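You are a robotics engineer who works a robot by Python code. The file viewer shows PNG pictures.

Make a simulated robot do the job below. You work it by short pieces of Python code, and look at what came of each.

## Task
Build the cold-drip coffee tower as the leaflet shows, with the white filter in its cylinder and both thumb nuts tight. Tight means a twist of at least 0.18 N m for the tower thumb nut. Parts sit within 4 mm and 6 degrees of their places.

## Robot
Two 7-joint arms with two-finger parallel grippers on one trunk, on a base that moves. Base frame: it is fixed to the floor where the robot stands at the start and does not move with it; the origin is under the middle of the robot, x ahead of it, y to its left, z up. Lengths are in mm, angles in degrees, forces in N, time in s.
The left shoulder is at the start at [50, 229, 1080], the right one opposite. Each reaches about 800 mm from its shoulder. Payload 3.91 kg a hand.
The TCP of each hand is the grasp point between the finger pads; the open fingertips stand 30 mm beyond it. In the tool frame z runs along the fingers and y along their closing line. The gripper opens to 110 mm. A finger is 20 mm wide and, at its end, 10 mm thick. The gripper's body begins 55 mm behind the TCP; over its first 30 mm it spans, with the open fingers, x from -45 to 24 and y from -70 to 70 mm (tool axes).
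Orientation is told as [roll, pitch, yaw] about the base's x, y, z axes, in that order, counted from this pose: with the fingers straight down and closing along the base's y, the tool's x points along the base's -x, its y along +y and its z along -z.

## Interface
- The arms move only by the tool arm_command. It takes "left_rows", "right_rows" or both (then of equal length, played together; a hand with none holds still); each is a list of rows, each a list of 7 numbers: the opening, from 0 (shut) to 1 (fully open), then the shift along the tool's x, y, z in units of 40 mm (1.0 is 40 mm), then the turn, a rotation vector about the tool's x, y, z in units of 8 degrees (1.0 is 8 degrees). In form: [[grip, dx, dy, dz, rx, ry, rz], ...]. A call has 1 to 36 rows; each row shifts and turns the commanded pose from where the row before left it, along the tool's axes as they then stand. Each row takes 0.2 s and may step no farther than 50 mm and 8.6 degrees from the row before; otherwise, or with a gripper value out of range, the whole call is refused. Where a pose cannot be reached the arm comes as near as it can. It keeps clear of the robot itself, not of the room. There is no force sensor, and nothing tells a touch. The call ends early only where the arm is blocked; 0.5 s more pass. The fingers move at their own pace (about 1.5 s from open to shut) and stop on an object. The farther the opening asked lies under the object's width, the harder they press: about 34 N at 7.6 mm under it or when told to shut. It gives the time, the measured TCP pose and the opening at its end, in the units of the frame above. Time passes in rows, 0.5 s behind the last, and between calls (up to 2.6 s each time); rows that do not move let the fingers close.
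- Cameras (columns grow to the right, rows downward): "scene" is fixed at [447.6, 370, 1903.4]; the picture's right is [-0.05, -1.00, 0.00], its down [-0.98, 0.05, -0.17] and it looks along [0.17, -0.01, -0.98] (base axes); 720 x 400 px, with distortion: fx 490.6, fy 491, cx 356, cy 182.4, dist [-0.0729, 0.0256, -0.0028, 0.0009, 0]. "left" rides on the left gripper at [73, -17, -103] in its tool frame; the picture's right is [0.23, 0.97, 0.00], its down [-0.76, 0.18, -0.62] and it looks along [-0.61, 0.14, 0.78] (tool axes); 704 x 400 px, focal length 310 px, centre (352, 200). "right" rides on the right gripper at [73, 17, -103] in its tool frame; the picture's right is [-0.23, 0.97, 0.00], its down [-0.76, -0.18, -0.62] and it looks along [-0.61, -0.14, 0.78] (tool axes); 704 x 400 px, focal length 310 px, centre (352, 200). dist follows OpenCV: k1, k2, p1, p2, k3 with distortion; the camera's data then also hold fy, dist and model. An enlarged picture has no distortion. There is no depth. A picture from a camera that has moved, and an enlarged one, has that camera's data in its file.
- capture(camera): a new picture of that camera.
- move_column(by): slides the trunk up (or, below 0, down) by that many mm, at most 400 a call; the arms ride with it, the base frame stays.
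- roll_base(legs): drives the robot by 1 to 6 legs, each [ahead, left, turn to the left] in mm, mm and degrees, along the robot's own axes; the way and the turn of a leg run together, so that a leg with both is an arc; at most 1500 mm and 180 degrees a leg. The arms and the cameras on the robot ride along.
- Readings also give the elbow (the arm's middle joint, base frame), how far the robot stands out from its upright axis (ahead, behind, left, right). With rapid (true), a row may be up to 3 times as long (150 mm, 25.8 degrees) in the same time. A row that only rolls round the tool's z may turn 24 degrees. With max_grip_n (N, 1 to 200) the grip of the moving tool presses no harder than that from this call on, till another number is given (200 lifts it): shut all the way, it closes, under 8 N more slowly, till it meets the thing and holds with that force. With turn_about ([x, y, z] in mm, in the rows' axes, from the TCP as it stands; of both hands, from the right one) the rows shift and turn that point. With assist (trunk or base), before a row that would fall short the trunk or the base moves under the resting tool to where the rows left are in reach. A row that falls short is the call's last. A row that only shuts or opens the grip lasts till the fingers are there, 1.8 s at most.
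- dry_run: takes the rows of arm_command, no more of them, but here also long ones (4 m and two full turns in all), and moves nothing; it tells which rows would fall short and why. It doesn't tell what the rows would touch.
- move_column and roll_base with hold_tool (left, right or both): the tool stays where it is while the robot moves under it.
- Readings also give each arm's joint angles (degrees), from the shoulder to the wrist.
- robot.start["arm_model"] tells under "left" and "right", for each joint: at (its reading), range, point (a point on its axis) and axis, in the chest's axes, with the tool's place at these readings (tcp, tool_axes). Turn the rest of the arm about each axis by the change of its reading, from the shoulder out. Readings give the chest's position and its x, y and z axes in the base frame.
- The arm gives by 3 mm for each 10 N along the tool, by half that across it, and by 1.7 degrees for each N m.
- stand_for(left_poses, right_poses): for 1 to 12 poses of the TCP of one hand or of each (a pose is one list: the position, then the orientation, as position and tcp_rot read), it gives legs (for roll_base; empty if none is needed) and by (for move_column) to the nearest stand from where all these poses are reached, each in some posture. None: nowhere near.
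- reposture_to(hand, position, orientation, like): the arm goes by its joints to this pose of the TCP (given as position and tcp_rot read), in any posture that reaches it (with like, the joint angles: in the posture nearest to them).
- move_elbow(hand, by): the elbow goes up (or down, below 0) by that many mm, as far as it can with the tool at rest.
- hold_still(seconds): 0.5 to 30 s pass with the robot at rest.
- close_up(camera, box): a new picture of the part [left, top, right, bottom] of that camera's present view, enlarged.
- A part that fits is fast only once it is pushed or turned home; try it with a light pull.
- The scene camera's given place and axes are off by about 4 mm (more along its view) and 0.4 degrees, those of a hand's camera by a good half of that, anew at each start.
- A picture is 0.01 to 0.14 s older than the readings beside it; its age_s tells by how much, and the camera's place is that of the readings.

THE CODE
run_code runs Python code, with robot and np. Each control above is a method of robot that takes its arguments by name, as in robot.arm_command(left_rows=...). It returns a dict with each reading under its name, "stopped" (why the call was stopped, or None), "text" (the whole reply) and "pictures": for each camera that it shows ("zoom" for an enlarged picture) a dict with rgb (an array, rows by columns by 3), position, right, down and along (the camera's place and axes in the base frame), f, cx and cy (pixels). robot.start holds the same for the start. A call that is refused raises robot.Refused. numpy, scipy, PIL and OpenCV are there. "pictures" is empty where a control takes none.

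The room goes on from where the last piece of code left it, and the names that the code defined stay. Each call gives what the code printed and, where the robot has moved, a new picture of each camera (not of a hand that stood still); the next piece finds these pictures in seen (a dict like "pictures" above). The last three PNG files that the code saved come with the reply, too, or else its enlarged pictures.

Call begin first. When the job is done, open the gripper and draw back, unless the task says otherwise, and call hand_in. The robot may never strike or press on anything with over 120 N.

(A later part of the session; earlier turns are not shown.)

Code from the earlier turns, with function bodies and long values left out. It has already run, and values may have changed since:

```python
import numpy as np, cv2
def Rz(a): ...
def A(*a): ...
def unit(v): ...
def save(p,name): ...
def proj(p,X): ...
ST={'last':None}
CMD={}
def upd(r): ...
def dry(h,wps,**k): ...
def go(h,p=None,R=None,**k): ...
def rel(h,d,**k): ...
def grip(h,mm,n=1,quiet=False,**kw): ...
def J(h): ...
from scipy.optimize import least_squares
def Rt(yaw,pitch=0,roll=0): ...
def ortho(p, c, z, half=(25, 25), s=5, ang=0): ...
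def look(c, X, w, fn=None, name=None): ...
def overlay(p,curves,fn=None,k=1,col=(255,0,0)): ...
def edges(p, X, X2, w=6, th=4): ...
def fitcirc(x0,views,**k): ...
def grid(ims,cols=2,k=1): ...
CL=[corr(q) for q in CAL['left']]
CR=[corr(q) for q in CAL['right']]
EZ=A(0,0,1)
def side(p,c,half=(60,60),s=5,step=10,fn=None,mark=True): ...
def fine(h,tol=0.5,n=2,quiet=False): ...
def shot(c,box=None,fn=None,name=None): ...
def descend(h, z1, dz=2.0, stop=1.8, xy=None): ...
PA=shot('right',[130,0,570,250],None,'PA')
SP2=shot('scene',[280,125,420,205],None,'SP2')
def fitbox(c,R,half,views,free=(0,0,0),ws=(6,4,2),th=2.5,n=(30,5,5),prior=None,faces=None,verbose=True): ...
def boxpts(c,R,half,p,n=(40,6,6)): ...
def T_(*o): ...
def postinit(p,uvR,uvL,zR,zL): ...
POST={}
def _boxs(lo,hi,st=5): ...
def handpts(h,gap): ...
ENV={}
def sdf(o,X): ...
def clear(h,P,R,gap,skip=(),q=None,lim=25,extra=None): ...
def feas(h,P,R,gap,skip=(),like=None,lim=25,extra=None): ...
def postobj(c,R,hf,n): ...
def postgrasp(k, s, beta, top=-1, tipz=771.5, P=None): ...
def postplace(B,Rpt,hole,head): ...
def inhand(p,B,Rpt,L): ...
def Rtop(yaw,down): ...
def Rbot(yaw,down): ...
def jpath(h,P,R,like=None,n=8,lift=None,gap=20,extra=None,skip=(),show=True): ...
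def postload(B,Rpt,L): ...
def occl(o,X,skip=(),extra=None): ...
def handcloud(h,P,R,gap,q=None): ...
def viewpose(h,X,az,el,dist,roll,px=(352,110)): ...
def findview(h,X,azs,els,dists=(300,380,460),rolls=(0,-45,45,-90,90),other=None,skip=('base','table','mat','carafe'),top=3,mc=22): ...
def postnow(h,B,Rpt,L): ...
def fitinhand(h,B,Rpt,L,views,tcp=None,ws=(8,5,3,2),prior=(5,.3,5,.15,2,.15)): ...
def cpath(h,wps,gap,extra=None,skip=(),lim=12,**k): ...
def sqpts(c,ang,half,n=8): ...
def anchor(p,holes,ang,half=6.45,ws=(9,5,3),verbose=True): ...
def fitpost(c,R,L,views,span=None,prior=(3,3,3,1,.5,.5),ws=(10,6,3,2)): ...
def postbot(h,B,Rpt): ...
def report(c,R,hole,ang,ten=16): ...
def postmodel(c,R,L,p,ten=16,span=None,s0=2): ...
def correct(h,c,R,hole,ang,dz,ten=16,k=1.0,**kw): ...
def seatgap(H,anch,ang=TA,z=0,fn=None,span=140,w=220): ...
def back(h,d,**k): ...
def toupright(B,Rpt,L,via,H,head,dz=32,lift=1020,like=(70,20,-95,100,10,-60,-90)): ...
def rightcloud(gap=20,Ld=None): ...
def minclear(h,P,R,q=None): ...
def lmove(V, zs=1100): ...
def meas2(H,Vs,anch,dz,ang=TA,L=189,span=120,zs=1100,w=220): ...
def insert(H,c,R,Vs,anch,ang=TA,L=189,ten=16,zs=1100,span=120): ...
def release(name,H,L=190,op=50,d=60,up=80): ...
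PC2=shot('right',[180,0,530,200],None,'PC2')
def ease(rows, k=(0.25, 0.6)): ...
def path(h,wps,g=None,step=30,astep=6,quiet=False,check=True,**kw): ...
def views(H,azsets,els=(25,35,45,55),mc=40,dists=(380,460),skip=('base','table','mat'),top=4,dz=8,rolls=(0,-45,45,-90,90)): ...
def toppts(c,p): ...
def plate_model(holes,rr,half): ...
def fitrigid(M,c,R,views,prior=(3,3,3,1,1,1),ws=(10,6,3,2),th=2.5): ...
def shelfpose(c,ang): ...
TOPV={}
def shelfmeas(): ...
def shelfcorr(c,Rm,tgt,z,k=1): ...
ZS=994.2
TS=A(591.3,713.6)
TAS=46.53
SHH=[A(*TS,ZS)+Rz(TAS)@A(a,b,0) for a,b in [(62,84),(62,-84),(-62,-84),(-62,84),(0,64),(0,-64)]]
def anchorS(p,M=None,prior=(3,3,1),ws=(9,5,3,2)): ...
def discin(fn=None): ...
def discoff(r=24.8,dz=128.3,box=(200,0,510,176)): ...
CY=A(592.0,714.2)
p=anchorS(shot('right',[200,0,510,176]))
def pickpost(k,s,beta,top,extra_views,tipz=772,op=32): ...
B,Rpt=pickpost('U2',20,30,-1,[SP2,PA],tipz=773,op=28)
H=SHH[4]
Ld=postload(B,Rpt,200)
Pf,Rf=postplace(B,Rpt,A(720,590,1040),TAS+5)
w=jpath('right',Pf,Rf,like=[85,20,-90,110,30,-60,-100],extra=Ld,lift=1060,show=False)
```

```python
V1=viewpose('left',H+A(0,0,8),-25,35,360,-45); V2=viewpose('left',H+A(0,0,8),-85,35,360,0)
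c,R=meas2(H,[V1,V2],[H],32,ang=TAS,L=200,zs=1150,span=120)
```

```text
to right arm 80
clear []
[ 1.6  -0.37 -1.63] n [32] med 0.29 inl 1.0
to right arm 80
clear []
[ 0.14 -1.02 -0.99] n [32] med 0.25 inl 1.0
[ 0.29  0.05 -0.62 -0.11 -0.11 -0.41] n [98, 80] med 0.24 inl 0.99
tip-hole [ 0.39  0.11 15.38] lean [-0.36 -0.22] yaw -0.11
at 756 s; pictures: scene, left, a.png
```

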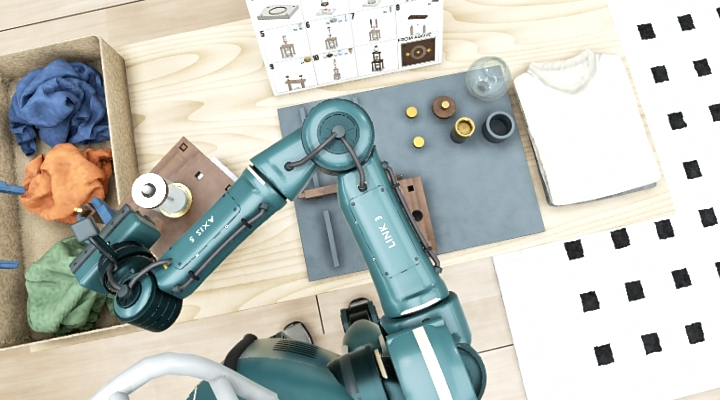

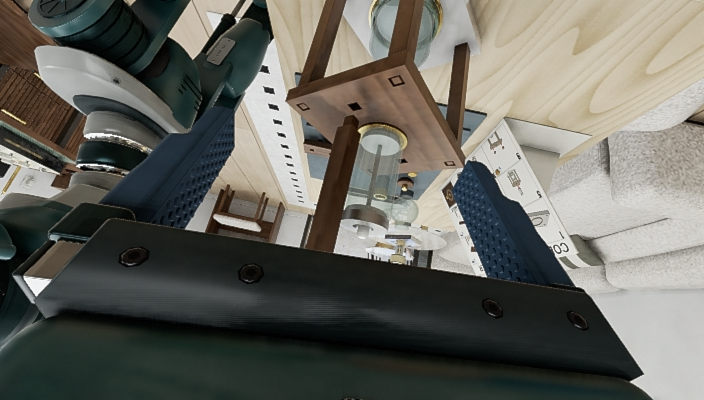

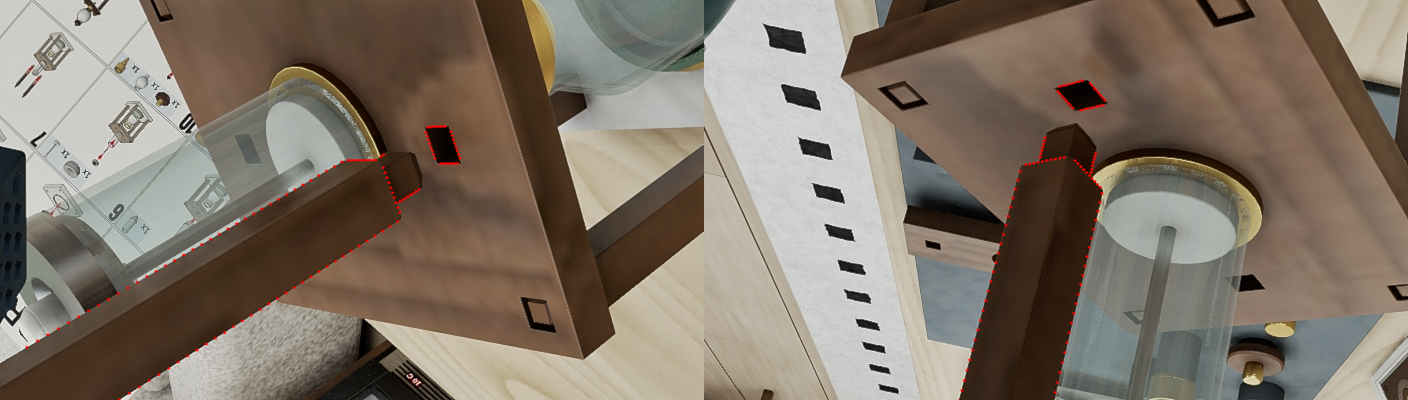

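```python
d=insert(H,c,R,[V2,V1],[H],ang=TAS,L=200,zs=1150)
q=look('left',H+A(0,0,10),90); side(q,H+A(0,0,10),(40,25),8,fn='b.png');
P,R=CMD['right']; dry('right',[(P-R[:,2]*40,R),(P-R[:,2]*40+A(0,0,70),R),(A(640,560,1270),Rtop(70,40))])
```

```text
right t 756.8 p [ 534.7  745.4 1204.1] rpy [-0.5, 59.9, -133.9] gap 19.4 err [ 0.67 -0.49 -1.14] [ 0.32 -0.11 -0.11]  
[ 0.3   0.1  -0.01] n [25] med 0.25 inl 0.96
to right arm 75
clear []
[-0.58 -0.08 -0.97] n [24] med 0.18 inl 0.92
[-0.05  0.42 -0.69  0.03  0.2  -0.03] n [85, 100] med 0.23 inl 0.99
tip-hole [-0.09  0.47  3.31] lean [ 0.12 -0.16] yaw 0.03
z 1201.4 err [ 0.85 -0.98 -0.52] fk [ 0.97  0.29 -2.27] [ 0.33 -0.04 -0.13] 19.4 
z 1198.9 err [ 0.43  0.48 -1.03] fk [ 1.29  0.43 -1.81] [ 0.34 -0.13 -0.17] 19.4 
z 1196.4 err [ 1.1   0.15 -0.72] fk [ 0.03  0.74 -2.06] [ 0.29 -0.03 -0.17] 19.4 
z 1193.9 err [ 0.78 -0.41 -1.24] fk [ 0.44  0.51 -1.89] [ 0.21 -0.11 -0.14] 19.4 
z 1191.4 err [ 1.18 -0.13 -0.57] fk [ 0.7   0.34 -2.37] [ 0.24 -0.08 -0.15] 19.4 
z 1188.9 err [ 0.61  1.25 -0.58] fk [ 0.95  0.45 -1.91] [ 0.31 -0.1  -0.17] 19.4 
z 1186.4 err [ 0.63  0.52 -1.13] fk [ 0.38  0.91 -1.47] [ 0.25 -0.07 -0.14] 19.4 
z 1183.9 err [0.54 0.34 1.9 ] fk [ 0.42 -0.98  1.15] [ 0.43 -0.24 -0.14] 19.4 
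z 1183.4 err [0.35 0.21 2.36] fk [ 0.25 -1.14  1.7 ] [ 0.42 -0.28 -0.11] 19.4 
depth commanded 18.5 lag 2.364100886346023
every row is in reach
at 767 s; pictures: scene, right, left, a.png, b.png
```

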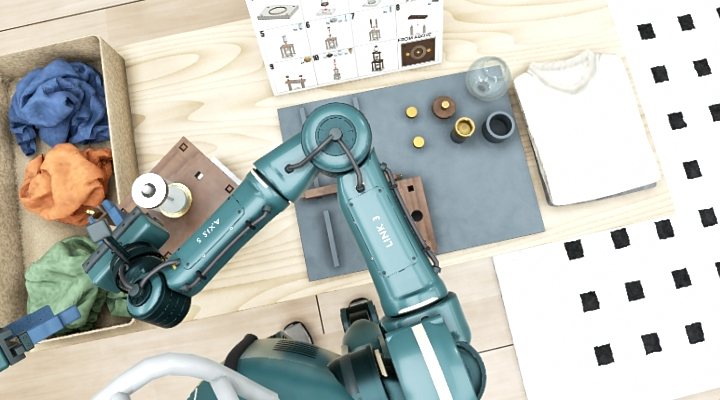

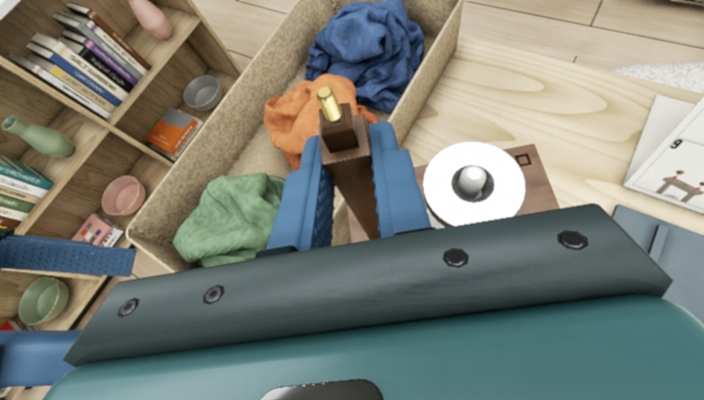

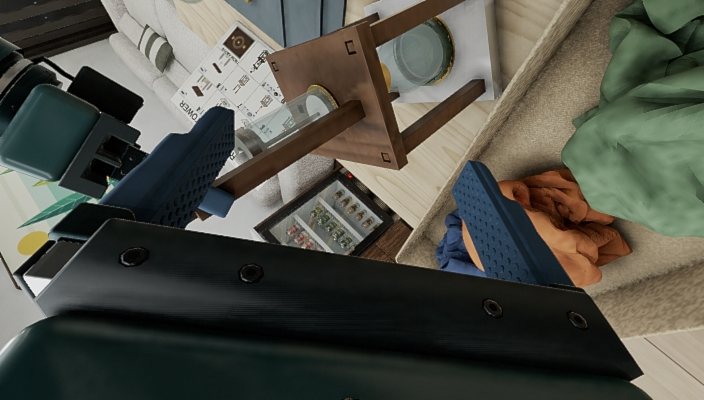

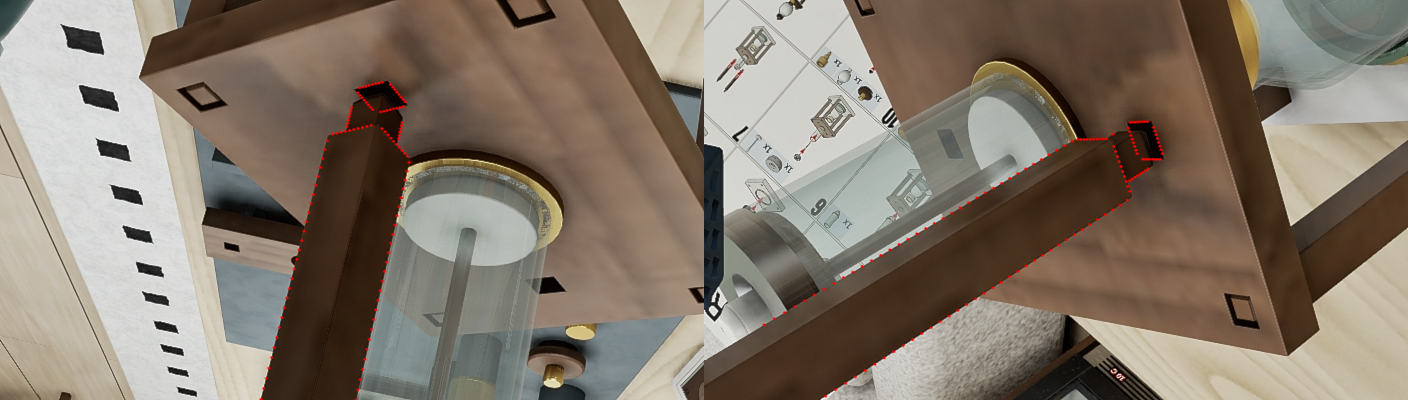

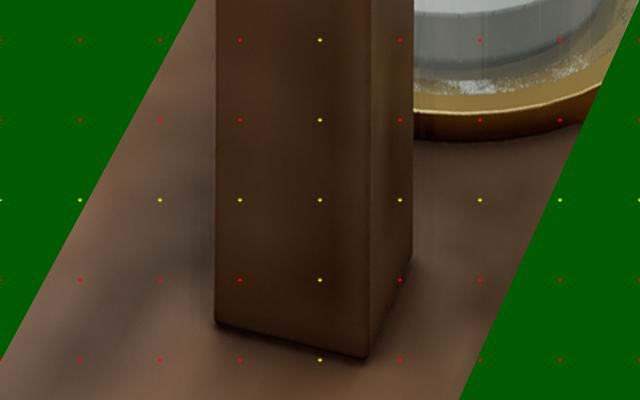

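```python
RPS=np.c_[EZ,Rz(TAS)[:,:2]]
def upobj(H,n): ENV[n]=('box',H+A(0,0,100),RPS,A(100,10,10)); ENV[n+'t']=('box',H+A(0,0,216),RPS,A(16,6,6))
rel('right',(0,0,2),quiet=True); grip('right',54); upobj(H,'UL')
P,R=CMD['right']
cpath('right',[(P-R[:,2]*40,R),(P-R[:,2]*40+A(0,0,60),R)],54,step=15)
cpath('right',[(A(650,580,1260),Rtop(60,35))],54); J('right')
Pg,Rg,B,Rpt=postgrasp('U1',22,30,-1); qg=feas('right',Pg,Rg,30,skip=['U1'],like=[80,60,-90,90,90,-70,-50],lim=20)
w=jpath('right',Pg+A(0,0,160),Rg,like=qg,lift=1000,show=False)
cpath('right',w,54,g=30/110)
B,Rpt=pickpost('U1',21,30,-1,[SP2,PC2],tipz=772.5,op=30)
```

```text
right t 768.2 p [ 534.5  745.5 1184.1] rpy [0.1, 59.5, -133.3] gap 54.2 err [ 0.39  0.01 -1.33] [-0.18 -0.06 -0.03]  
clear [(16.4, 'UL', 'finger'), (20.6, 'ULt', 'finger')]
right t 770.6 p [ 511.3  718.3 1263.6] rpy [0.1, 59.5, -133.3] gap 54.2 err [ 0.85 -2.08 -2.07] [-0.18 -0.06 -0.03]  
clear []
right t 772.8 p [ 651.5  577.7 1260.6] rpy [0.2, 55.3, -119.9] gap 54.2 err [ 1.5 -2.3  0.6] [ 0.2  -0.25 -0.06]  
right [93.8, 44.1, -73.1, 125.1, 66.6, -62.4, -134.6] elbow [607.1, 156.5, 1290.3] chest [206.8, 480.3, 1267.3]
right [654.06 304.2  802.3 ] q [ 47.  65. -91.  89. 108. -37. -79.] e 0.0 [(2.8, 'mat', 'finger'), (3.9, 'railR', 'finger'), (7.5, 'table', 'finger'), (11.8, 'bar', 'finger')]
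goal q [ 59.  80. -83. 111. 105. -53. -63.] 0.0
clear []
right t 780.1 p [653.5 303.5 960.7] rpy [-0.4, -30.0, 99.1] gap 30.4 err [-0.56 -0.7  -1.6 ] [ 0.06 -0.34 -0.34]  
right t 781.7 p [654.3 301.8 861.8] rpy [-0.3, -30.1, 99.2] gap 30.4 err [-0.01 -0.85 -1.5 ] [ 0.14 -0.24 -0.19]  
fine right [654.83 302.61 863.61] [  0.24 -30.11  99.34] err [ 0.52 -0.04  0.31] [0.07 0.23 0.22]
[-0.1   0.41  1.6   0.   -0.01 -0.01  0.    0.    0.  ] n [116, 105, 90] med 0.33 inl 0.89
moved [-0.39 -0.17  1.6 ]
right t 784.2 p [654.8 301.6 831.5] rpy [-0.2, -30.0, 99.1] gap 30.4 err [ 1.05 -1.78  0.2 ] [ 0.02 -0.17 -0.23]  
fine right [653.8  304.77 829.79] [  0.2  -29.72  99.26] err [ 0.04  1.4  -1.51] [-0.31  0.13  0.13]
right t 787.8 p [653.9 302.6 803. ] rpy [0.3, -29.8, 99.2] gap 30.4 err [ 0.15 -0.78 -0.3 ] [-0.25  0.22  0.12]  
fine right [653.62 302.9  803.04] [  0.23 -29.85  99.24] err [-0.13 -0.48 -0.26] [-0.19  0.17  0.12]
right t 789.6 p [654.3 302.8 803.4] rpy [0.2, -29.8, 99.2] gap 18.9 err [ 0.55 -0.58  0.1 ] [-0.24  0.14  0.07]  
right t 789.9 p [654.3 302.8 803.3] rpy [0.2, -29.8, 99.2] gap 18.9 err [ 0.55 -0.58  0.  ] [-0.24  0.14  0.07]  
right t 791.2 p [652.9 303.  827.7] rpy [0.1, -30.0, 99.2] gap 18.9 err [-0.85 -0.38 -0.6 ] [-0.02  0.08  0.02]  
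right t 794.2 p [654.4 302.5 858.7] rpy [0.1, -30.0, 99.3] gap 18.9 err [ 0.65 -0.88  0.4 ] [-0.02  0.08  0.12]  
right t 796.1 p [653.  304.4 888.8] rpy [0.1, -30.0, 99.3] gap 18.9 err [-0.75  1.02  0.5 ] [-0.02  0.08  0.12]
at 796 s; pictures: scene, right, a.png
```

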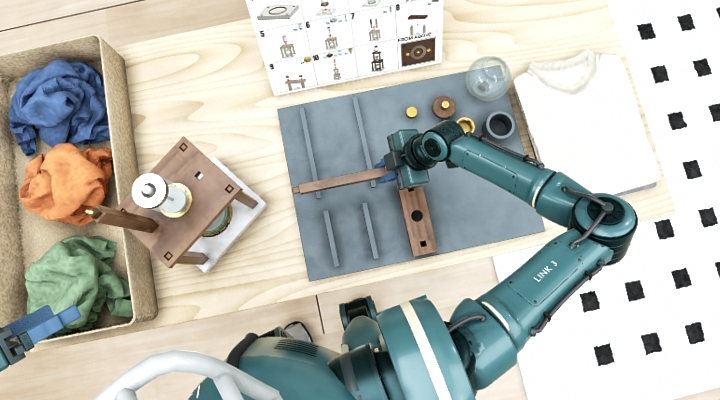

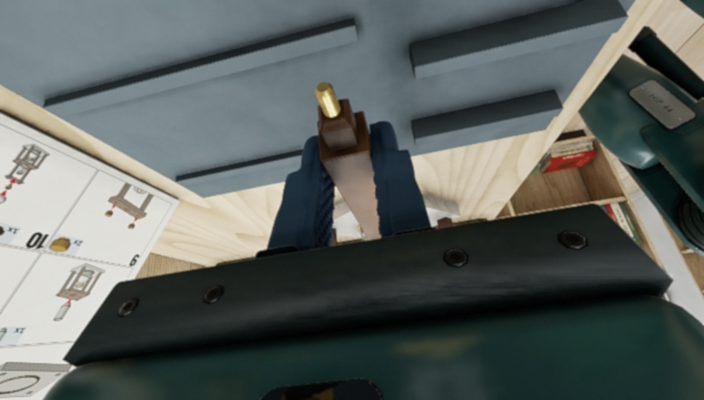

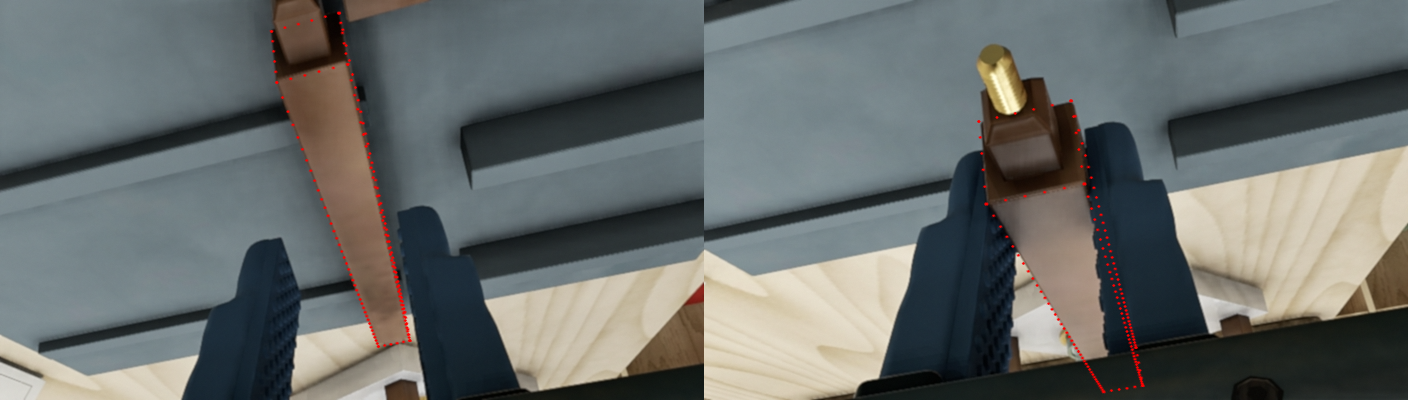

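```python
H=SHH[5]; Ld=postload(B,Rpt,200)
go('right',A(720,340,1060),step=20)
Pf,Rf=postplace(B,Rpt,A(730,585,1045),TAS+5)
w=jpath('right',Pf,Rf,like=[85,20,-90,110,30,-60,-100],extra=Ld,lift=1075,show=False)
cpath('right',w,20,Ld,step=25,astep=6); J('right')
cpath('right',[postplace(B,Rpt,A(*H[:2],1045),TAS),postplace(B,Rpt,H+A(0,0,32),TAS)],20,Ld,step=20,skip=('shelfT',)); fine('right'); J('right')
OUT=views(H,[(15,5,-5,-12),(-80,-90,-105)],els=(20,30,40,50),dists=(360,440),mc=45,rolls=(0,-45,45,-90),skip=('base','table','mat','shelfT'),top=6)
```

```text
right t 798.9 p [ 717.9  340.7 1059.7] rpy [0.1, -30.0, 99.3] gap 18.9 err [-2.1  0.7 -0.3] [-0.02  0.08  0.12]  
goal q [  96.   46.  -86.  119.   54.  -52. -127.] 0.0
clear []
right t 805.8 p [ 716.6  573.8 1233.7] rpy [0.3, 59.9, -128.2] gap 18.9 err [-4.    0.63  0.53] [-0.17 -0.06  0.01]  
right [89.7, 45.4, -78.3, 119.3, 52.6, -55.9, -129.6] elbow [605.0, 150.6, 1276.5] chest [204.7, 479.9, 1271.6]
clear [(24.5, 'cylT', 'load')]
right t 808.1 p [ 624.8  657.9 1214.5] rpy [0.4, 60.0, -133.1] gap 18.9 err [-2.55 -0.7   0.13] [-0.14 -0.15  0.02]  
fine right [ 627.12  658.95 1214.46] [   0.29   60.03 -133.12] err [-0.23  0.35  0.09] [-0.07 -0.13  0.1 ]
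right [89.8, 23.4, -82.2, 122.9, 36.9, -76.9, -105.9] elbow [632.7, 265.0, 1272.8] chest [204.7, 479.9, 1271.6]
(-5, 50, 440, 0) [ 458.  693. 1263.] [ -5. -18.  -5.] [119.  51. -78. 134. 113. -88.  64.]
(-5, 50, 440, 45) [ 454.  670. 1261.] [ 22.  -8. -47.] [125.  36. -82. 135. 108. -97.  37.]
(-12, 50, 440, -45) [ 456.  735. 1254.] [-33.  -8.  30.] [104.  72. -70. 136. 116. -76.  79.]
3
(-80, 30, 360, 0) [ 612.  858. 1146.] [ -5. -38. -80.] [ 84.  52. -76.  77. 122. -91. -71.]
(-90, 40, 360, 0) [ 645.  832. 1176.] [ -5. -28. -90.] [ 93.  39. -81.  68. 117. -99. -75.]
(-80, 50, 360, -90) [ 639.  830. 1178.] [-47.  16.  -4.] [  91.   35.  -85.   53.  136. -107.   13.]
(-80, 30, 360, -45) [ 629.  868. 1134.] [-47. -23. -35.] [  84.   39.  -80.   51.  132. -107.  -42.]
(-80, 20, 360, 0) [ 608.  880. 1110.] [ -5. -48. -80.] [ 76.  53. -73.  71. 129. -90. -82.]
(-90, 30, 360, 0) [ 645.  860. 1146.] [ -5. -38. -90.] [  87.   40.  -78.   60.  122. -100.  -84.]
42
at 809 s; pictures: scene, right
```

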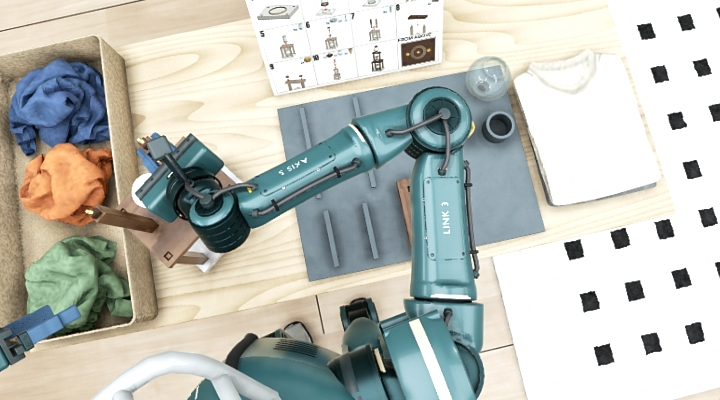

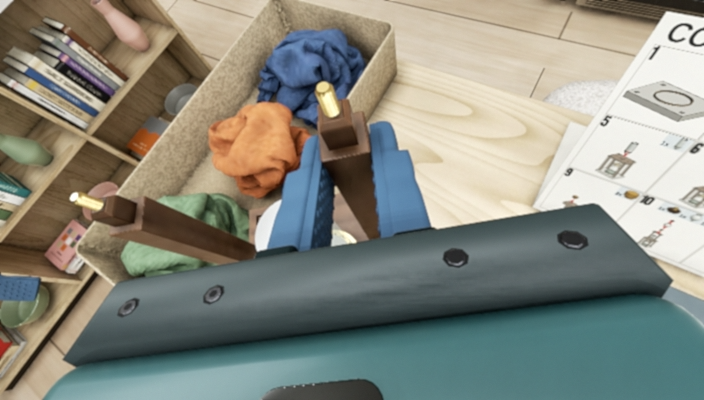

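```python
V1=viewpose('left',H+A(0,0,8),-19,26,470,-45); V2=viewpose('left',H+A(0,0,8),-88,27,400,0)
feas('left',*V1,110,lim=80); feas('left',*V2,110,lim=80)
def lvia(V):
    go('left',A(500,900,1150),Rt(-35,-35,-20),quiet=True); cpath('left',[V],110,lim=25,quiet=True); upd(robot.hold_still(seconds=.5))
_lm=lmove
def lmove(V,zs=None):
    if np.linalg.norm(CMD['left'][0]-V[0])>1: lvia(V)
c,R=meas2(H,[V1,V2],[H],32,ang=TAS,L=200,span=100)
```

```text
left [ 358.33  793.13 1167.85] q [ 67. 121. -75. 140. 151. -50. -13.] e 36.4 []
left [ 636.98  902.55 1153.62] q [  87.   42.  -77.   53.  123. -104.  -89.] e 0.1 []
clear []
DRY: left hand would fall short: row 10, 11, 12 (row 10: joint 4 at its end (1 is at the shoulder); short by 11.0 mm and 3.0 degrees; the last pose is in reach with the trunk moved by -150.0 mm; with assist the robot looks for a place from which the rows are in reach)
Traceback (most recent call last):
  File "code115", line 9, in <module>
    c,R=meas2(H,[V1,V2],[H],32,ang=TAS,L=200,span=100)
        ~~~~~^^^^^^^^^^^^^^^^^^^^^^^^^^^^^^^^^^^^^^^^^
  File "code69", line 17, in meas2
    lmove(V,zs); qs.append(anchor(look('left',H+A(0,0,40),w),anch,ang))
    ~~~~~^^^^^^
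  File "code115", line 8, in lmove
    if np.linalg.norm(CMD['left'][0]-V[0])>1: lvia(V)
                                              ~~~~^^^
  File "code115", line 5, in lvia
    go('left',A(500,900,1150),Rt(-35,-35,-20),quiet=True); cpath('left',[V],110,lim=25,quiet=True); upd(robot.hold_still(seconds=.5))
                                                           ~~~~~^^^^^^^^^^^^^^^^^^^^^^^^^^^^^^^^^^
RuntimeError: not in reach
at 812 s; pictures: scene, left
```

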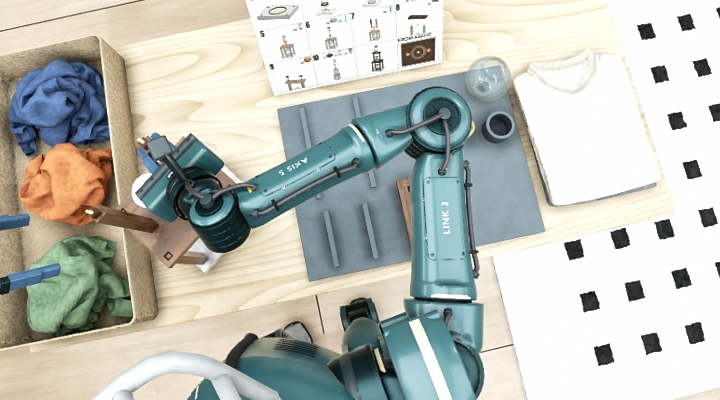

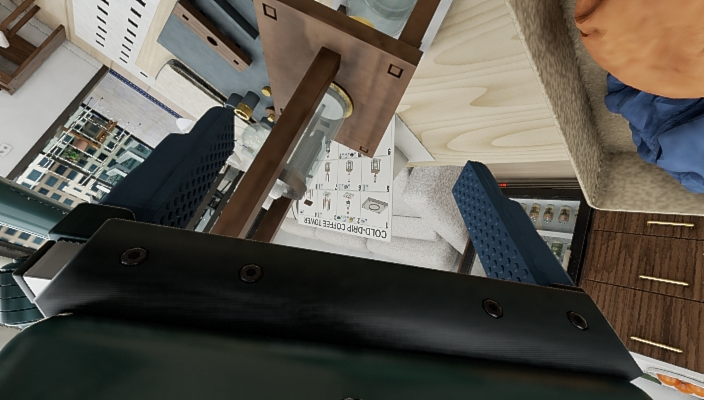

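```python
V1=viewpose('left',H+A(0,0,8),-30,27,470,-45); feas('left',*V1,110,lim=80)
c,R=meas2(H,[V1,V2],[H],32,ang=TAS,L=200,span=100)
```

```text
left [ 389.59  842.7  1173.14] q [ 75. 113. -76. 133. 143. -57.  -9.] e 0.0 []
clear []
[ 0.07 -1.16 -0.38] n [32] med 0.03 inl 1.0
clear []
[ 0.1  -0.36 -0.07] n [32] med 0.01 inl 1.0
[ 0.27  0.93 -1.71  0.03 -0.11  0.24] n [87, 90] med 0.25 inl 0.98
tip-hole [ 0.24  0.86 14.29] lean [0.09 0.25] yaw 0.03
at 820 s; pictures: scene, left, a.png
```

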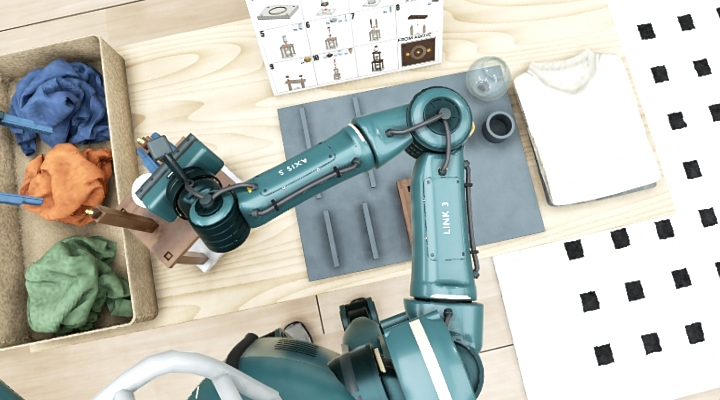

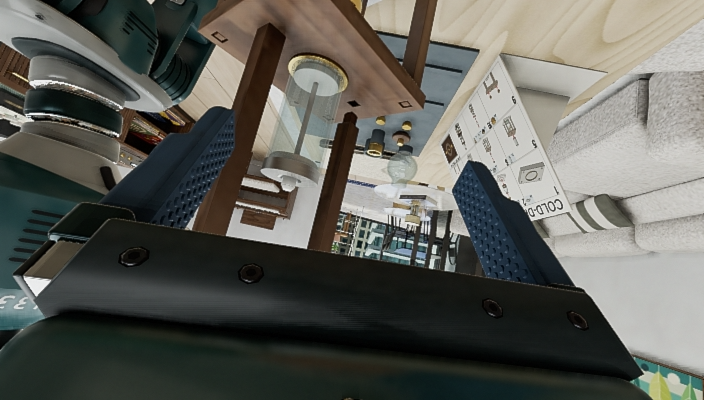

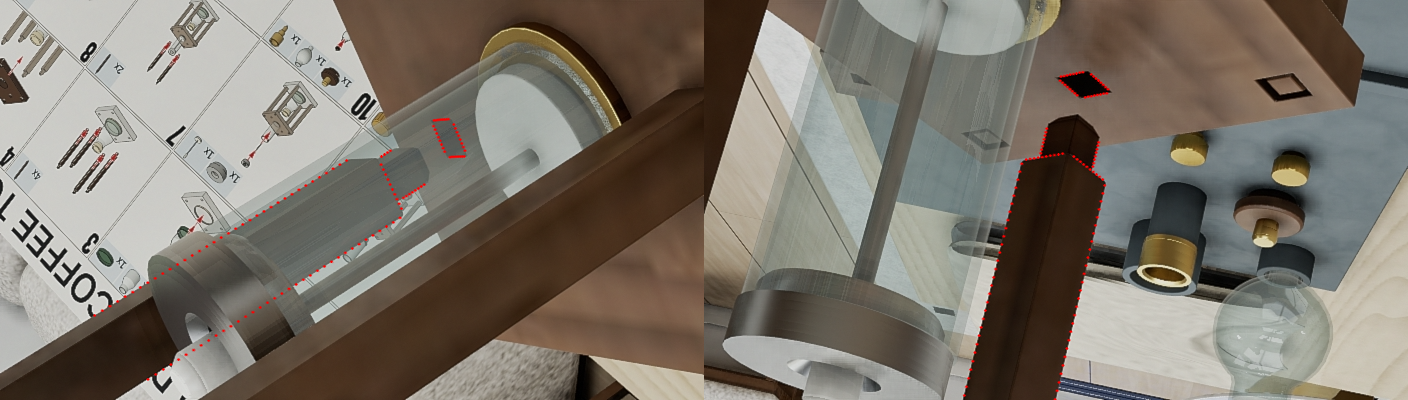

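```python
d=insert(H,c,R,[V1,V2],[H],ang=TAS,L=200,span=100)
q=look('left',H+A(0,0,10),90); side(q,H+A(0,0,10),(40,25),8,fn='b.png');
P,R=CMD['right']; dry('right',[(P-R[:,2]*40,R),(P-R[:,2]*40+A(0,0,60),R),(A(680,500,1260),Rtop(70,40))])
```

```text
right t 821.0 p [ 627.1  657.3 1203.9] rpy [0.4, 59.9, -133.0] gap 18.9 err [ 0.32  0.46 -0.11] [-0.46  0.01  0.15]  
clear []
[-1.31  1.   -0.36] n [24] med 0.22 inl 0.96
clear []
[ 0.63 -0.16 -0.62] n [29] med 0.22 inl 0.86
[ 0.37  0.78 -0.53  0.56  0.21 -0.14] n [87, 97] med 0.24 inl 0.95
tip-hole [0.35 0.85 3.47] lean [ 0.06 -0.25] yaw 0.56
z 1200.0 err [ 1.31  0.47 -0.16] fk [ 0.57  0.82 -0.94] [ 0.14 -0.08  0.12] 18.9 
z 1197.5 err [ 1.71  0.57 -0.64] fk [ 0.54  0.84 -1.56] [ 0.09 -0.03  0.11] 18.9 
z 1195.0 err [ 0.43  0.34 -0.47] fk [ 1.02  0.81 -0.56] [ 0.13 -0.03  0.13] 18.9 
z 1192.5 err [ 1.13  0.8  -0.8 ] fk [ 1.66  0.4  -0.44] [ 0.1  -0.04  0.1 ] 18.9 
z 1190.0 err [ 1.   -0.36 -0.1 ] fk [ 1.34 -0.28 -0.33] [ 0.24 -0.07  0.1 ] 18.9 
z 1187.5 err [ 0.86  0.68 -0.8 ] fk [ 1.47  0.69 -1.41] [0.06 0.03 0.18] 18.9 
z 1185.0 err [ 1.5   1.73 -0.65] fk [ 1.62  0.59 -0.68] [0.12 0.03 0.17] 18.9 
z 1182.5 err [0.44 2.22 0.79] fk [1.31 0.58 0.08] [ 0.21 -0.15  0.12] 18.9 
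z 1182.0 err [0.12 0.87 1.19] fk [0.39 0.46 0.73] [ 0.17 -0.17  0.12] 18.9 
depth commanded 18.5 lag 1.1945453384569191
every row is in reach
at 838 s; pictures: scene, right, a.png, b.png
```

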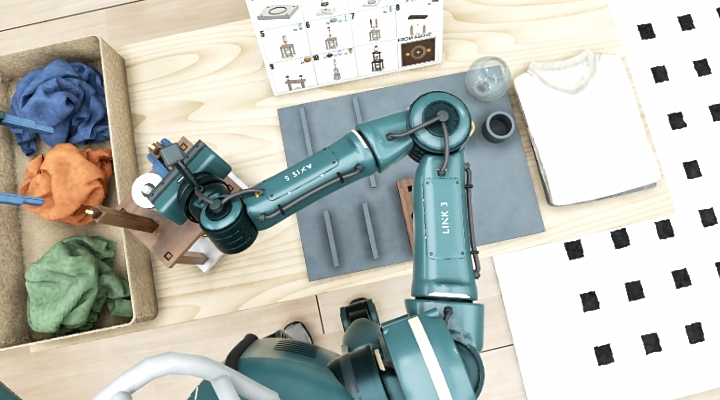

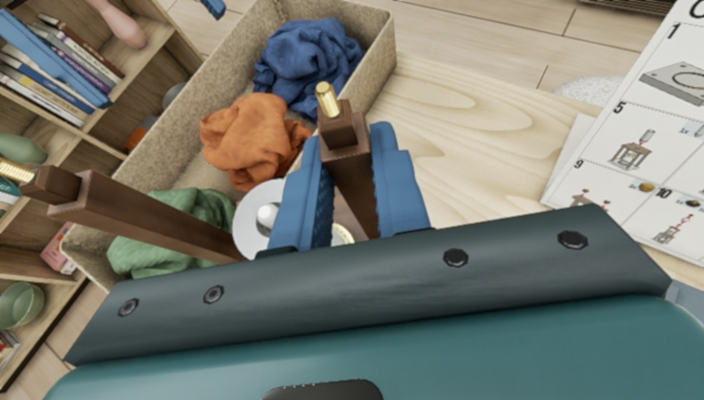

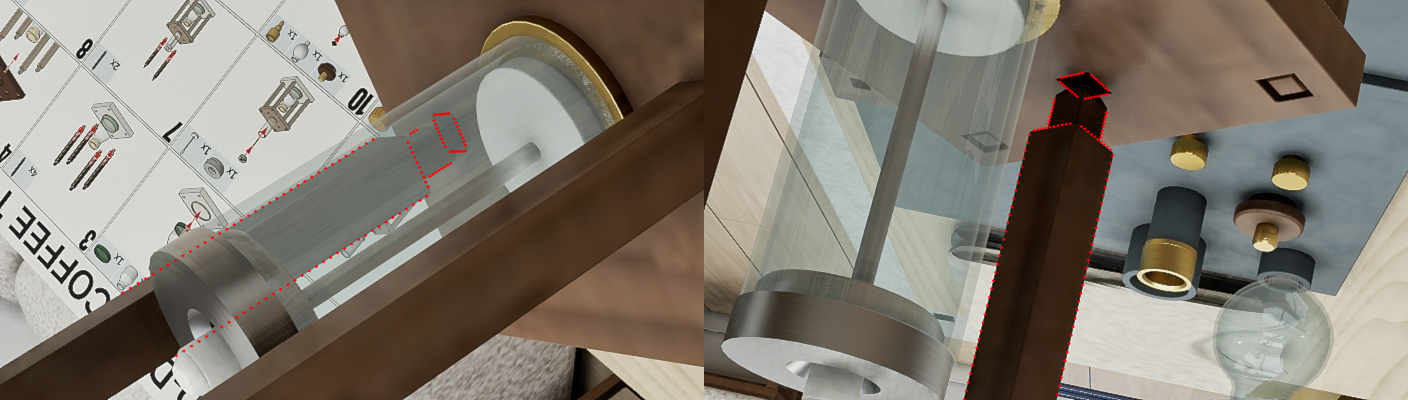

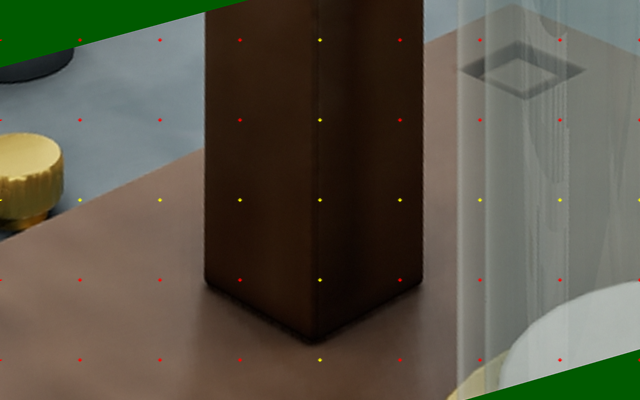

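```python
rel('right',(0,0,1),quiet=True); grip('right',54); upobj(H,'UR')
P,R=CMD['right']
cpath('right',[(P-R[:,2]*40,R),(P-R[:,2]*40+A(0,0,60),R)],54,step=15)
cpath('right',[(A(690,500,1250),Rtop(65,40))],54); J('right')
Rg=Rt(9.18); qg=feas('right',A(563,237,900),Rg,80,like=[80,80,-100,120,90,-70,40])
w=jpath('right',A(590,237,950),Rg,like=qg,lift=1000,show=False,n=10)
cpath('right',w,54,g=80/110); go('right',(555,237,930)); fine('right'); J('right')
p=shot('right',[160,0,560,227])
BM=plate_model([(64,0),(-64,0)],13,(88,26))
c,Rm,X=fitrigid(BM,A(563.2,237,799),Rz(9.18),[p,CL[10],CR[0],CR[1],CR[2]],prior=(3,3,3,.1,.1,1))
c2,R2,hf=fitbox(c-A(0,0,.5),Rm,A(88,26,.5),[p,CL[10],CR[0],CR[1],CR[2]],free=(1,1,0),n=(20,8,1),ws=(12,8,4,2),prior=[.3,.3,.3,.1,.1,.1,5,5,5]); print(hf)
xh=fitcirc([*c,13],[p],ws=(5,3),prior=[2,2,.1,5])
s_=look('scene',(*TS,1210),330)
save(grid([overlay(p,[X]),s_['rgb']]),'a.png')
```

```text
right t 838.8 p [ 625.1  656.5 1182.2] rpy [-0.9, 60.3, -134.1] gap 54.0 err [-1.38  0.38 -0.84] [0.28 0.2  0.18]  
clear [(15.9, 'UR', 'finger'), (20.5, 'URt', 'finger')]
right t 840.9 p [ 603.4  630.6 1261.9] rpy [-0.8, 60.3, -134.0] gap 54.0 err [ 0.79 -0.31 -0.99] [0.24 0.17 0.19]  
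clear []
right t 843.0 p [ 690.4  500.9 1249.6] rpy [-0.3, 50.0, -115.3] gap 54.0 err [ 0.4  0.9 -0.4] [ 0.08  0.17 -0.07]  
right [90.2, 58.5, -70.3, 120.9, 86.0, -58.9, -161.4] elbow [569.3, 86.4, 1282.6] chest [205.7, 480.8, 1272.8]
right [563. 237. 900.] q [  68.   83. -109.  128.   60.  -61.   61.] e 0.0 []
goal q [  75.   86. -104.  128.   70.  -68.   55.] 0.0
clear []
right t 852.9 p [590.1 237.6 948.1] rpy [0.2, 0.1, 8.9] gap 80.2 err [ 0.1  0.6 -1.9] [ 0.18  0.13 -0.28]  
right t 854.0 p [555.5 237.8 929.6] rpy [0.2, 0.0, 9.0] gap 80.2 err [ 0.5  0.8 -0.4] [ 0.2   0.03 -0.18]  
fine right [555.01 237.48 929.65] [0.11 0.15 9.05] err [ 0.01  0.48 -0.35] [ 0.09  0.17 -0.13]
right [50.7, 87.2, -86.8, 132.6, 62.6, -65.6, 59.9] elbow [442.1, -7.3, 1251.5] chest [205.0, 480.8, 1273.1]
[ 0.31  0.01 -0.2  -5.27 -0.55  0.01] n [95, 142, 128, 99, 94] med 0.47 inl 0.82
c [563.51 237.01 798.8 ] rpy [-5.29  0.3   9.18]
[-1.51 -0.35  0.07  5.28 -0.4   0.01  1.17  1.86  0.  ] n [42, 68, 61, 50, 44] med 0.33 inl 0.88
[89.17 27.86  0.5 ]
[563.75 236.72 798.8   13.01] n [90] med 0.06 inl 1.0
at 855 s; pictures: scene, right, a.png
```

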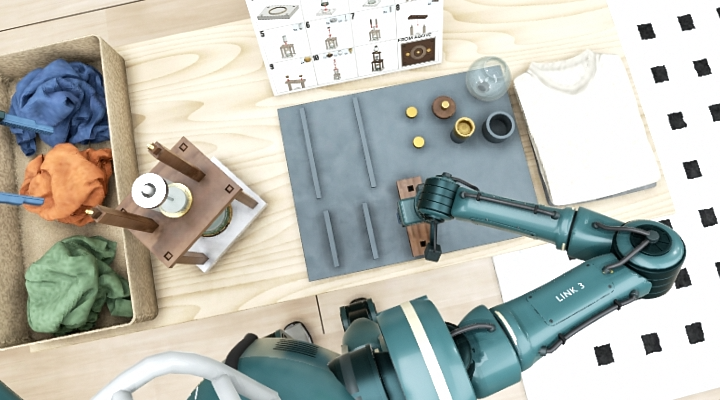

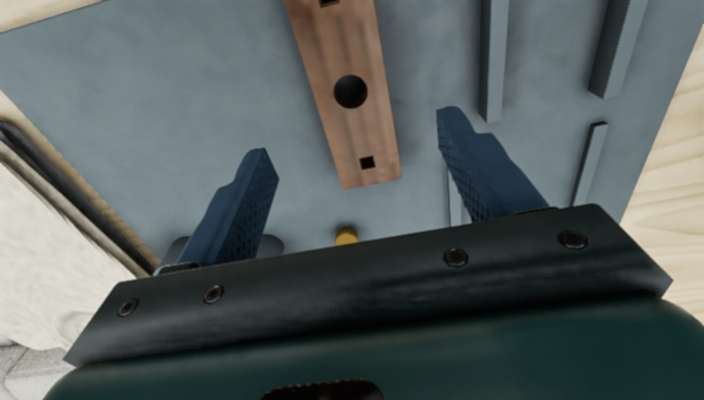

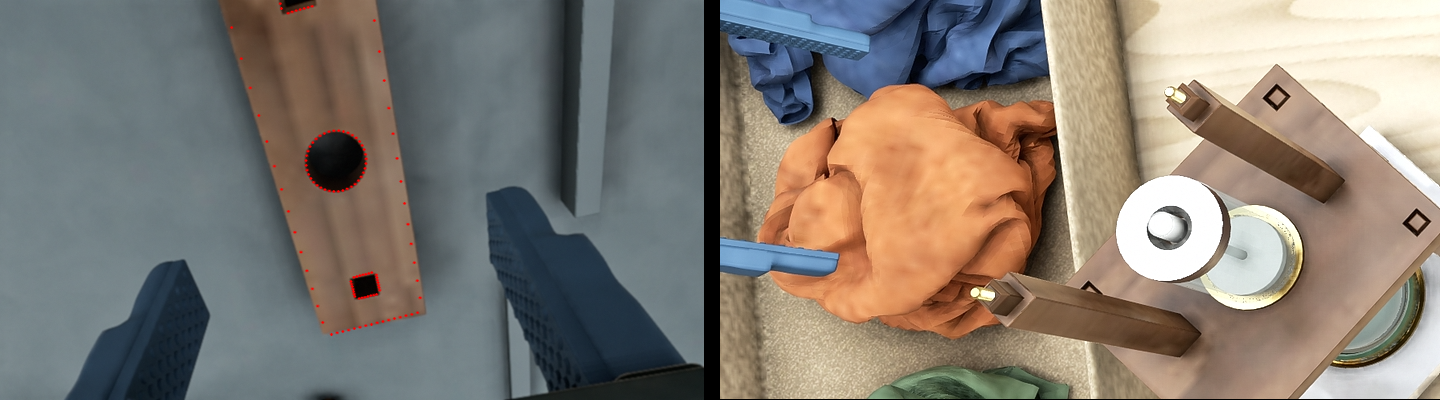

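```python
lib23=r'''
def fitmodel(model,x0,views,ws=(8,5,3),th=4,prior=None,verbose=True):
    x=A(x0)
    for w in ws:
        E=[edges(p,*model(x,p),w=w,th=th) for p in views]; fs=max(.7,w/6)
        def data(y): return np.concatenate([((proj(p,model(y,p)[0])-e)*n).sum(1)[ok] for p,(e,n,ok) in zip(views,E)])
        def f(y):
            r=data(y); return np.r_[np.sign(r)*fs*np.sqrt(np.log1p((r/fs)**2))*.6,(y-A(x0))/(A(prior) if prior is not None else 100.)]
        x=least_squares(f,x).x
    r=data(x)
    if verbose: print(x,'n',[int(e[2].sum()) for e in E],'med',np.median(np.abs(r)).round(2),'inl',(np.abs(r)<1).mean().round(2))
    return x
'''
exec(lib23)
BM=plate_model([(64,0),(-64,0)],13,(89,28))
c,Rm,X=fitrigid(BM,A(563.5,236.9,798.8),Rz(9.18),[p,CL[10],CR[0],CR[1],CR[2]],prior=(3,3,3,.02,.02,1),ws=(5,3,2)); BC=c.copy(); BA=np.degrees(np.arctan2(Rm[1,0],Rm[0,0]))
ZU=ZS+200; ims=[]
for H in SHH[4:]:
    a=look('scene',(*H[:2],ZU+15),170); TOPV[len(TOPV)]=a
    for z in (ZU,ZU+17,ZU+31):
        im=ortho(a,H,z,(22,22),8,TAS)[0]; s={0:10,17:3.5,31:3}[round(z-ZU)]; s=int(8*s); cv2.rectangle(im,(176-s,176-s),(176+s,176+s),(255,0,0),1); ims.append(im)
save(grid(ims,3),'b.png')
Pg=BC+A(0,0,7.5); Rg=Rt(BA)
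go('right',Pg+A(0,0,40),Rg,g=74/110); fine('right')
go('right',Pg,step=8); fine('right',n=1)
grip('right',0); grip('right',0); ENV.pop('bar')
rel('right',(0,0,15),step=5); upd(robot.hold_still(seconds=2)); rel('right',(0,0,30),step=10); upd(robot.hold_still(seconds=1)); rel('right',(0,0,30),step=10)
p=shot('right',[160,0,560,227]); P,R=p['tcp']; BB=Rg.T@(BC-Pg); BR=Rg.T@Rz(BA)
c,Rm,X=fitrigid(BM,P+R@BB,R@BR,[p],prior=(3,3,3,.1,.5,.3)); BB=R.T@(c-P); BR=R.T@Rm; print(BB); overlay(p,[X],'a.png');
```

```text
[ 0.03 -0.35 -0.52 -0.    0.    0.07] n [120, 126, 124, 105, 100] med 0.43 inl 0.85
c [563.53 236.55 798.28] rpy [0.   0.   9.25]
right t 856.4 p [563.4 237.1 846.2] rpy [0.0, -0.1, 9.5] gap 74.3 err [-0.13  0.55  0.42] [ 0.02 -0.1   0.25]  
fine right [563.76 235.88 846.2 ] [0.1  0.19 9.24] err [ 0.24 -0.68  0.42] [ 0.06  0.2  -0.01]
right t 859.7 p [562.7 234.8 807. ] rpy [0.1, 0.2, 9.2] gap 74.3 err [-0.83 -1.75  1.22] [ 0.07  0.21 -0.05]  
fine right [563.47 235.92 806.62] [-0.02  0.21  9.25] err [-0.06 -0.63  0.84] [-0.05  0.21 -0.01]
right t 861.7 p [563.6 236.1 806.2] rpy [0.0, -0.2, 9.2] gap 55.0 err [ 0.07 -0.45  0.42] [ 0.03 -0.2  -0.05]  
right t 862.0 p [563.7 236.1 806.2] rpy [0.0, -0.2, 9.2] gap 55.0 err [ 0.17 -0.45  0.42] [ 0.03 -0.2  -0.05]  
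right t 863.0 p [563.9 234.6 820.2] rpy [0.0, -0.1, 9.2] gap 55.0 err [ 0.37 -1.95 -0.58] [ 0.02 -0.1  -0.05]  
right t 865.9 p [561.9 237.1 850.3] rpy [0.0, -0.1, 9.2] gap 55.0 err [-1.63  0.55 -0.48] [ 0.02 -0.1  -0.05]  
right t 867.9 p [562.3 235.3 879.6] rpy [0.0, -0.2, 9.2] gap 55.0 err [-1.23 -1.25 -1.18] [ 0.03 -0.2  -0.05]  
[-0.14 -0.01  0.24  0.   -0.02  0.1 ] n [71] med 0.26 inl 0.89
c [562.39 235.98 872.07] rpy [ 0.01 -0.23  9.34]
[0.14 0.01 7.26]
at 868 s; pictures: scene, right, b.png, a.png
```

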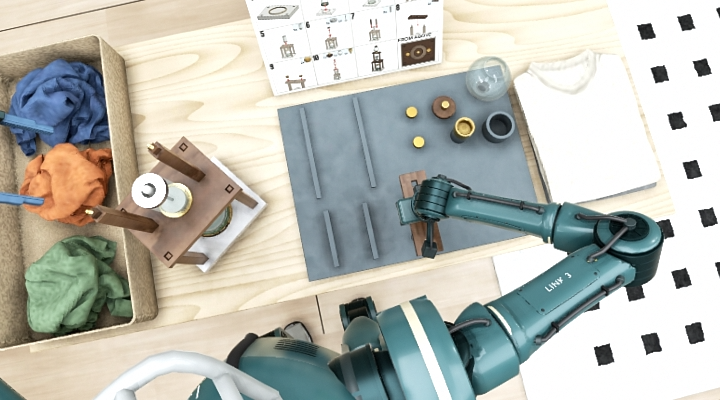

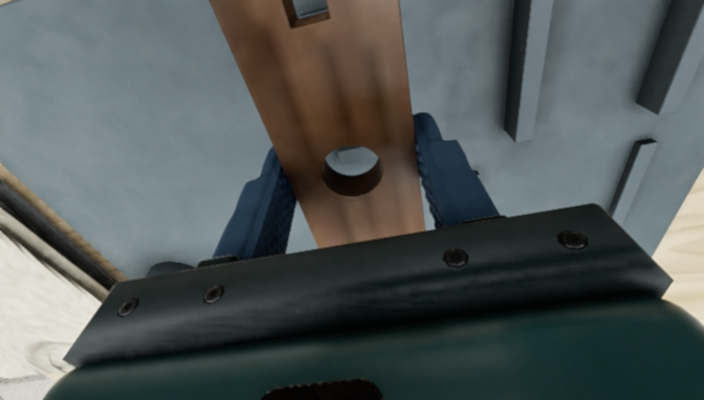

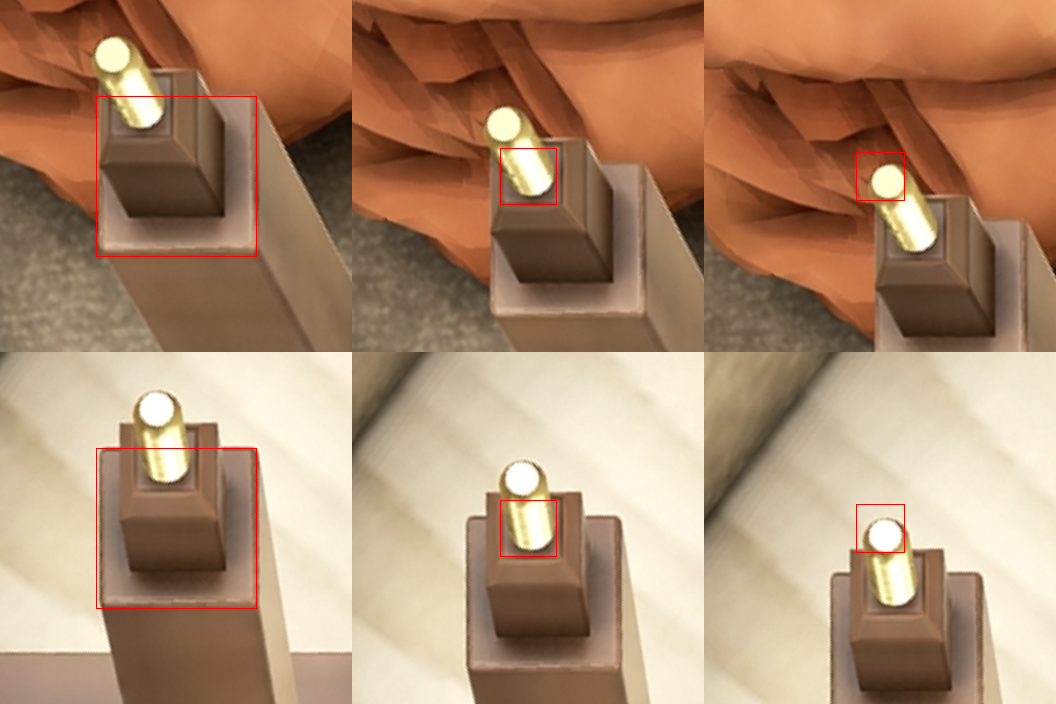

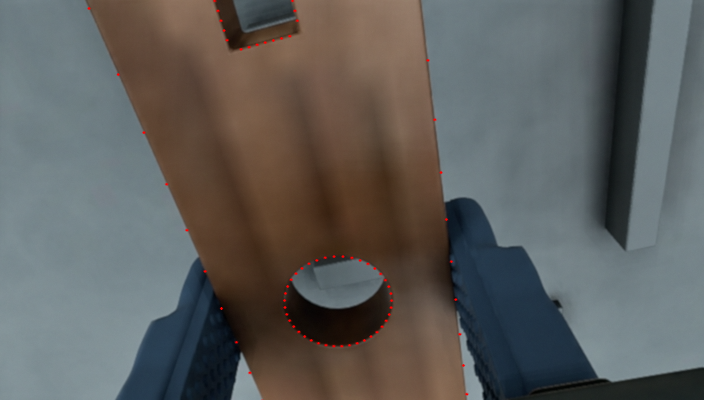

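```python
lmove=_lm
Lb=BB+_boxs((-89,-28,-18),(89,28,0),8)@BR.T
def barpose(c,ang): R=Rz(ang)@BR.T; return A(c)-R@BB,R
go('left',A(470,960,1250),Rt(-55,-45))
cpath('right',[barpose((680,330,960),40),barpose((700,420,1100),100),barpose((700,460,1262),TAS+90)],55,Lb,step=22); J('right')
cpath('right',[barpose((*TS,1262),TAS+90)],55,Lb,step=18); fine('right'); J('right')
OUT=views(A(*TS,1215),[(-10,-25,-40),(-55,-70,-85,-100)],els=(0,12,25,35),dists=(360,440),mc=45,rolls=(0,-45,45,-90),skip=('base','table','mat','shelfT','U'),top=8)
```

```text
left t 870.1 p [ 469.9  954.5 1251.8] rpy [0.2, -44.9, -55.3] gap 109.8 err [-0.1 -5.5  1.8] [ 0.16 -0.06 -0.16]  
clear []
right t 876.1 p [ 698.3  461.9 1268.1] rpy [0.1, 0.1, 136.4] gap 55.0 err [-1.6   1.8  -1.16] [-0.12  0.01 -0.03]  
right [113.5, 36.2, -88.4, 89.9, 109.4, -105.4, -62.3] elbow [601.5, 190.1, 1374.8] chest [204.6, 480.3, 1269.3]
clear [(13.6, 'URt', 'finger'), (17.8, 'ULt', 'load'), (17.8, 'URt', 'load')]
right t 880.2 p [ 590.3  714.5 1269.3] rpy [0.1, 0.2, 136.4] gap 55.0 err [-0.9   0.8   0.04] [-0.19 -0.06 -0.03]  
fine right [ 591.99  714.06 1269.25] [ -0.22  -0.15 136.38] err [ 0.79  0.36 -0.02] [ 0.28 -0.02 -0.05]
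right [114.7, -7.7, -87.7, 61.0, 112.3, -100.3, -47.5] elbow [566.3, 418.2, 1398.5] chest [204.6, 480.4, 1269.7]
(-40, 12, 360, 0) [ 424.  864. 1301.] [ -5. -56. -40.] [ 81. 104. -54. 123. 144. -67. -38.]
(-40, 35, 360, 45) [ 445.  817. 1380.] [ 32. -19. -84.] [ 106.   70.  -46.  121.  115. -100.  -33.]
(-40, 25, 360, 45) [ 426.  832. 1346.] [ 40. -26. -87.] [ 91.  89. -39. 130. 120. -81. -43.]
(-40, 0, 360, 0) [ 415.  871. 1252.] [ -5. -68. -40.] [ 85. 113. -75. 127. 156. -56. -63.]
(-40, 12, 360, -45) [ 433.  880. 1287.] [-62. -34.  13.] [ 82. 100. -66. 113. 158. -72. -13.]
(-25, 0, 360, -45) [ 388.  837. 1238.] [-75. -41.  36.] [101. 123. -95. 136. 158. -52. -23.]
(-40, 25, 360, 0) [ 441.  849. 1349.] [ -5. -43. -40.] [ 92.  82. -46. 115. 130. -90. -12.]
(-25, 12, 360, -45) [ 396.  833. 1287.] [-62. -34.  28.] [ 82. 117. -64. 134. 158. -55.  -4.]
47
(-55, 12, 360, 0) [ 468.  902. 1301.] [ -5. -56. -55.] [ 78.  87. -52. 103. 143. -83. -50.]
(-55, 25, 360, 45) [ 462.  871. 1346.] [  40.  -26. -102.] [ 87.  84. -44. 114. 125. -84. -68.]
(-70, 0, 360, 0) [ 517.  938. 1252.] [ -5. -68. -70.] [ 69.  72. -53.  80. 149. -95. -73.]
(-70, 12, 360, 0) [ 521.  928. 1301.] [ -5. -56. -70.] [  83.   68.  -53.   80.  139. -102.  -60.]
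(-55, 25, 360, 0) [ 482.  883. 1349.] [ -5. -43. -55.] [ 93.  73. -51.  98. 131. -99. -31.]
(-55, 35, 360, 45) [ 476.  851. 1380.] [ 32. -19. -99.] [ 101.   69.  -47.  109.  118. -100.  -57.]
(-55, 0, 360, 0) [ 462.  911. 1252.] [ -5. -68. -55.] [ 73.  95. -65. 105. 158. -73. -72.]
(-70, 25, 360, 0) [ 529.  906. 1349.] [ -5. -43. -70.] [  99.   60.  -61.   78.  132. -109.  -50.]
48
at 882 s; pictures: scene, right, left
```

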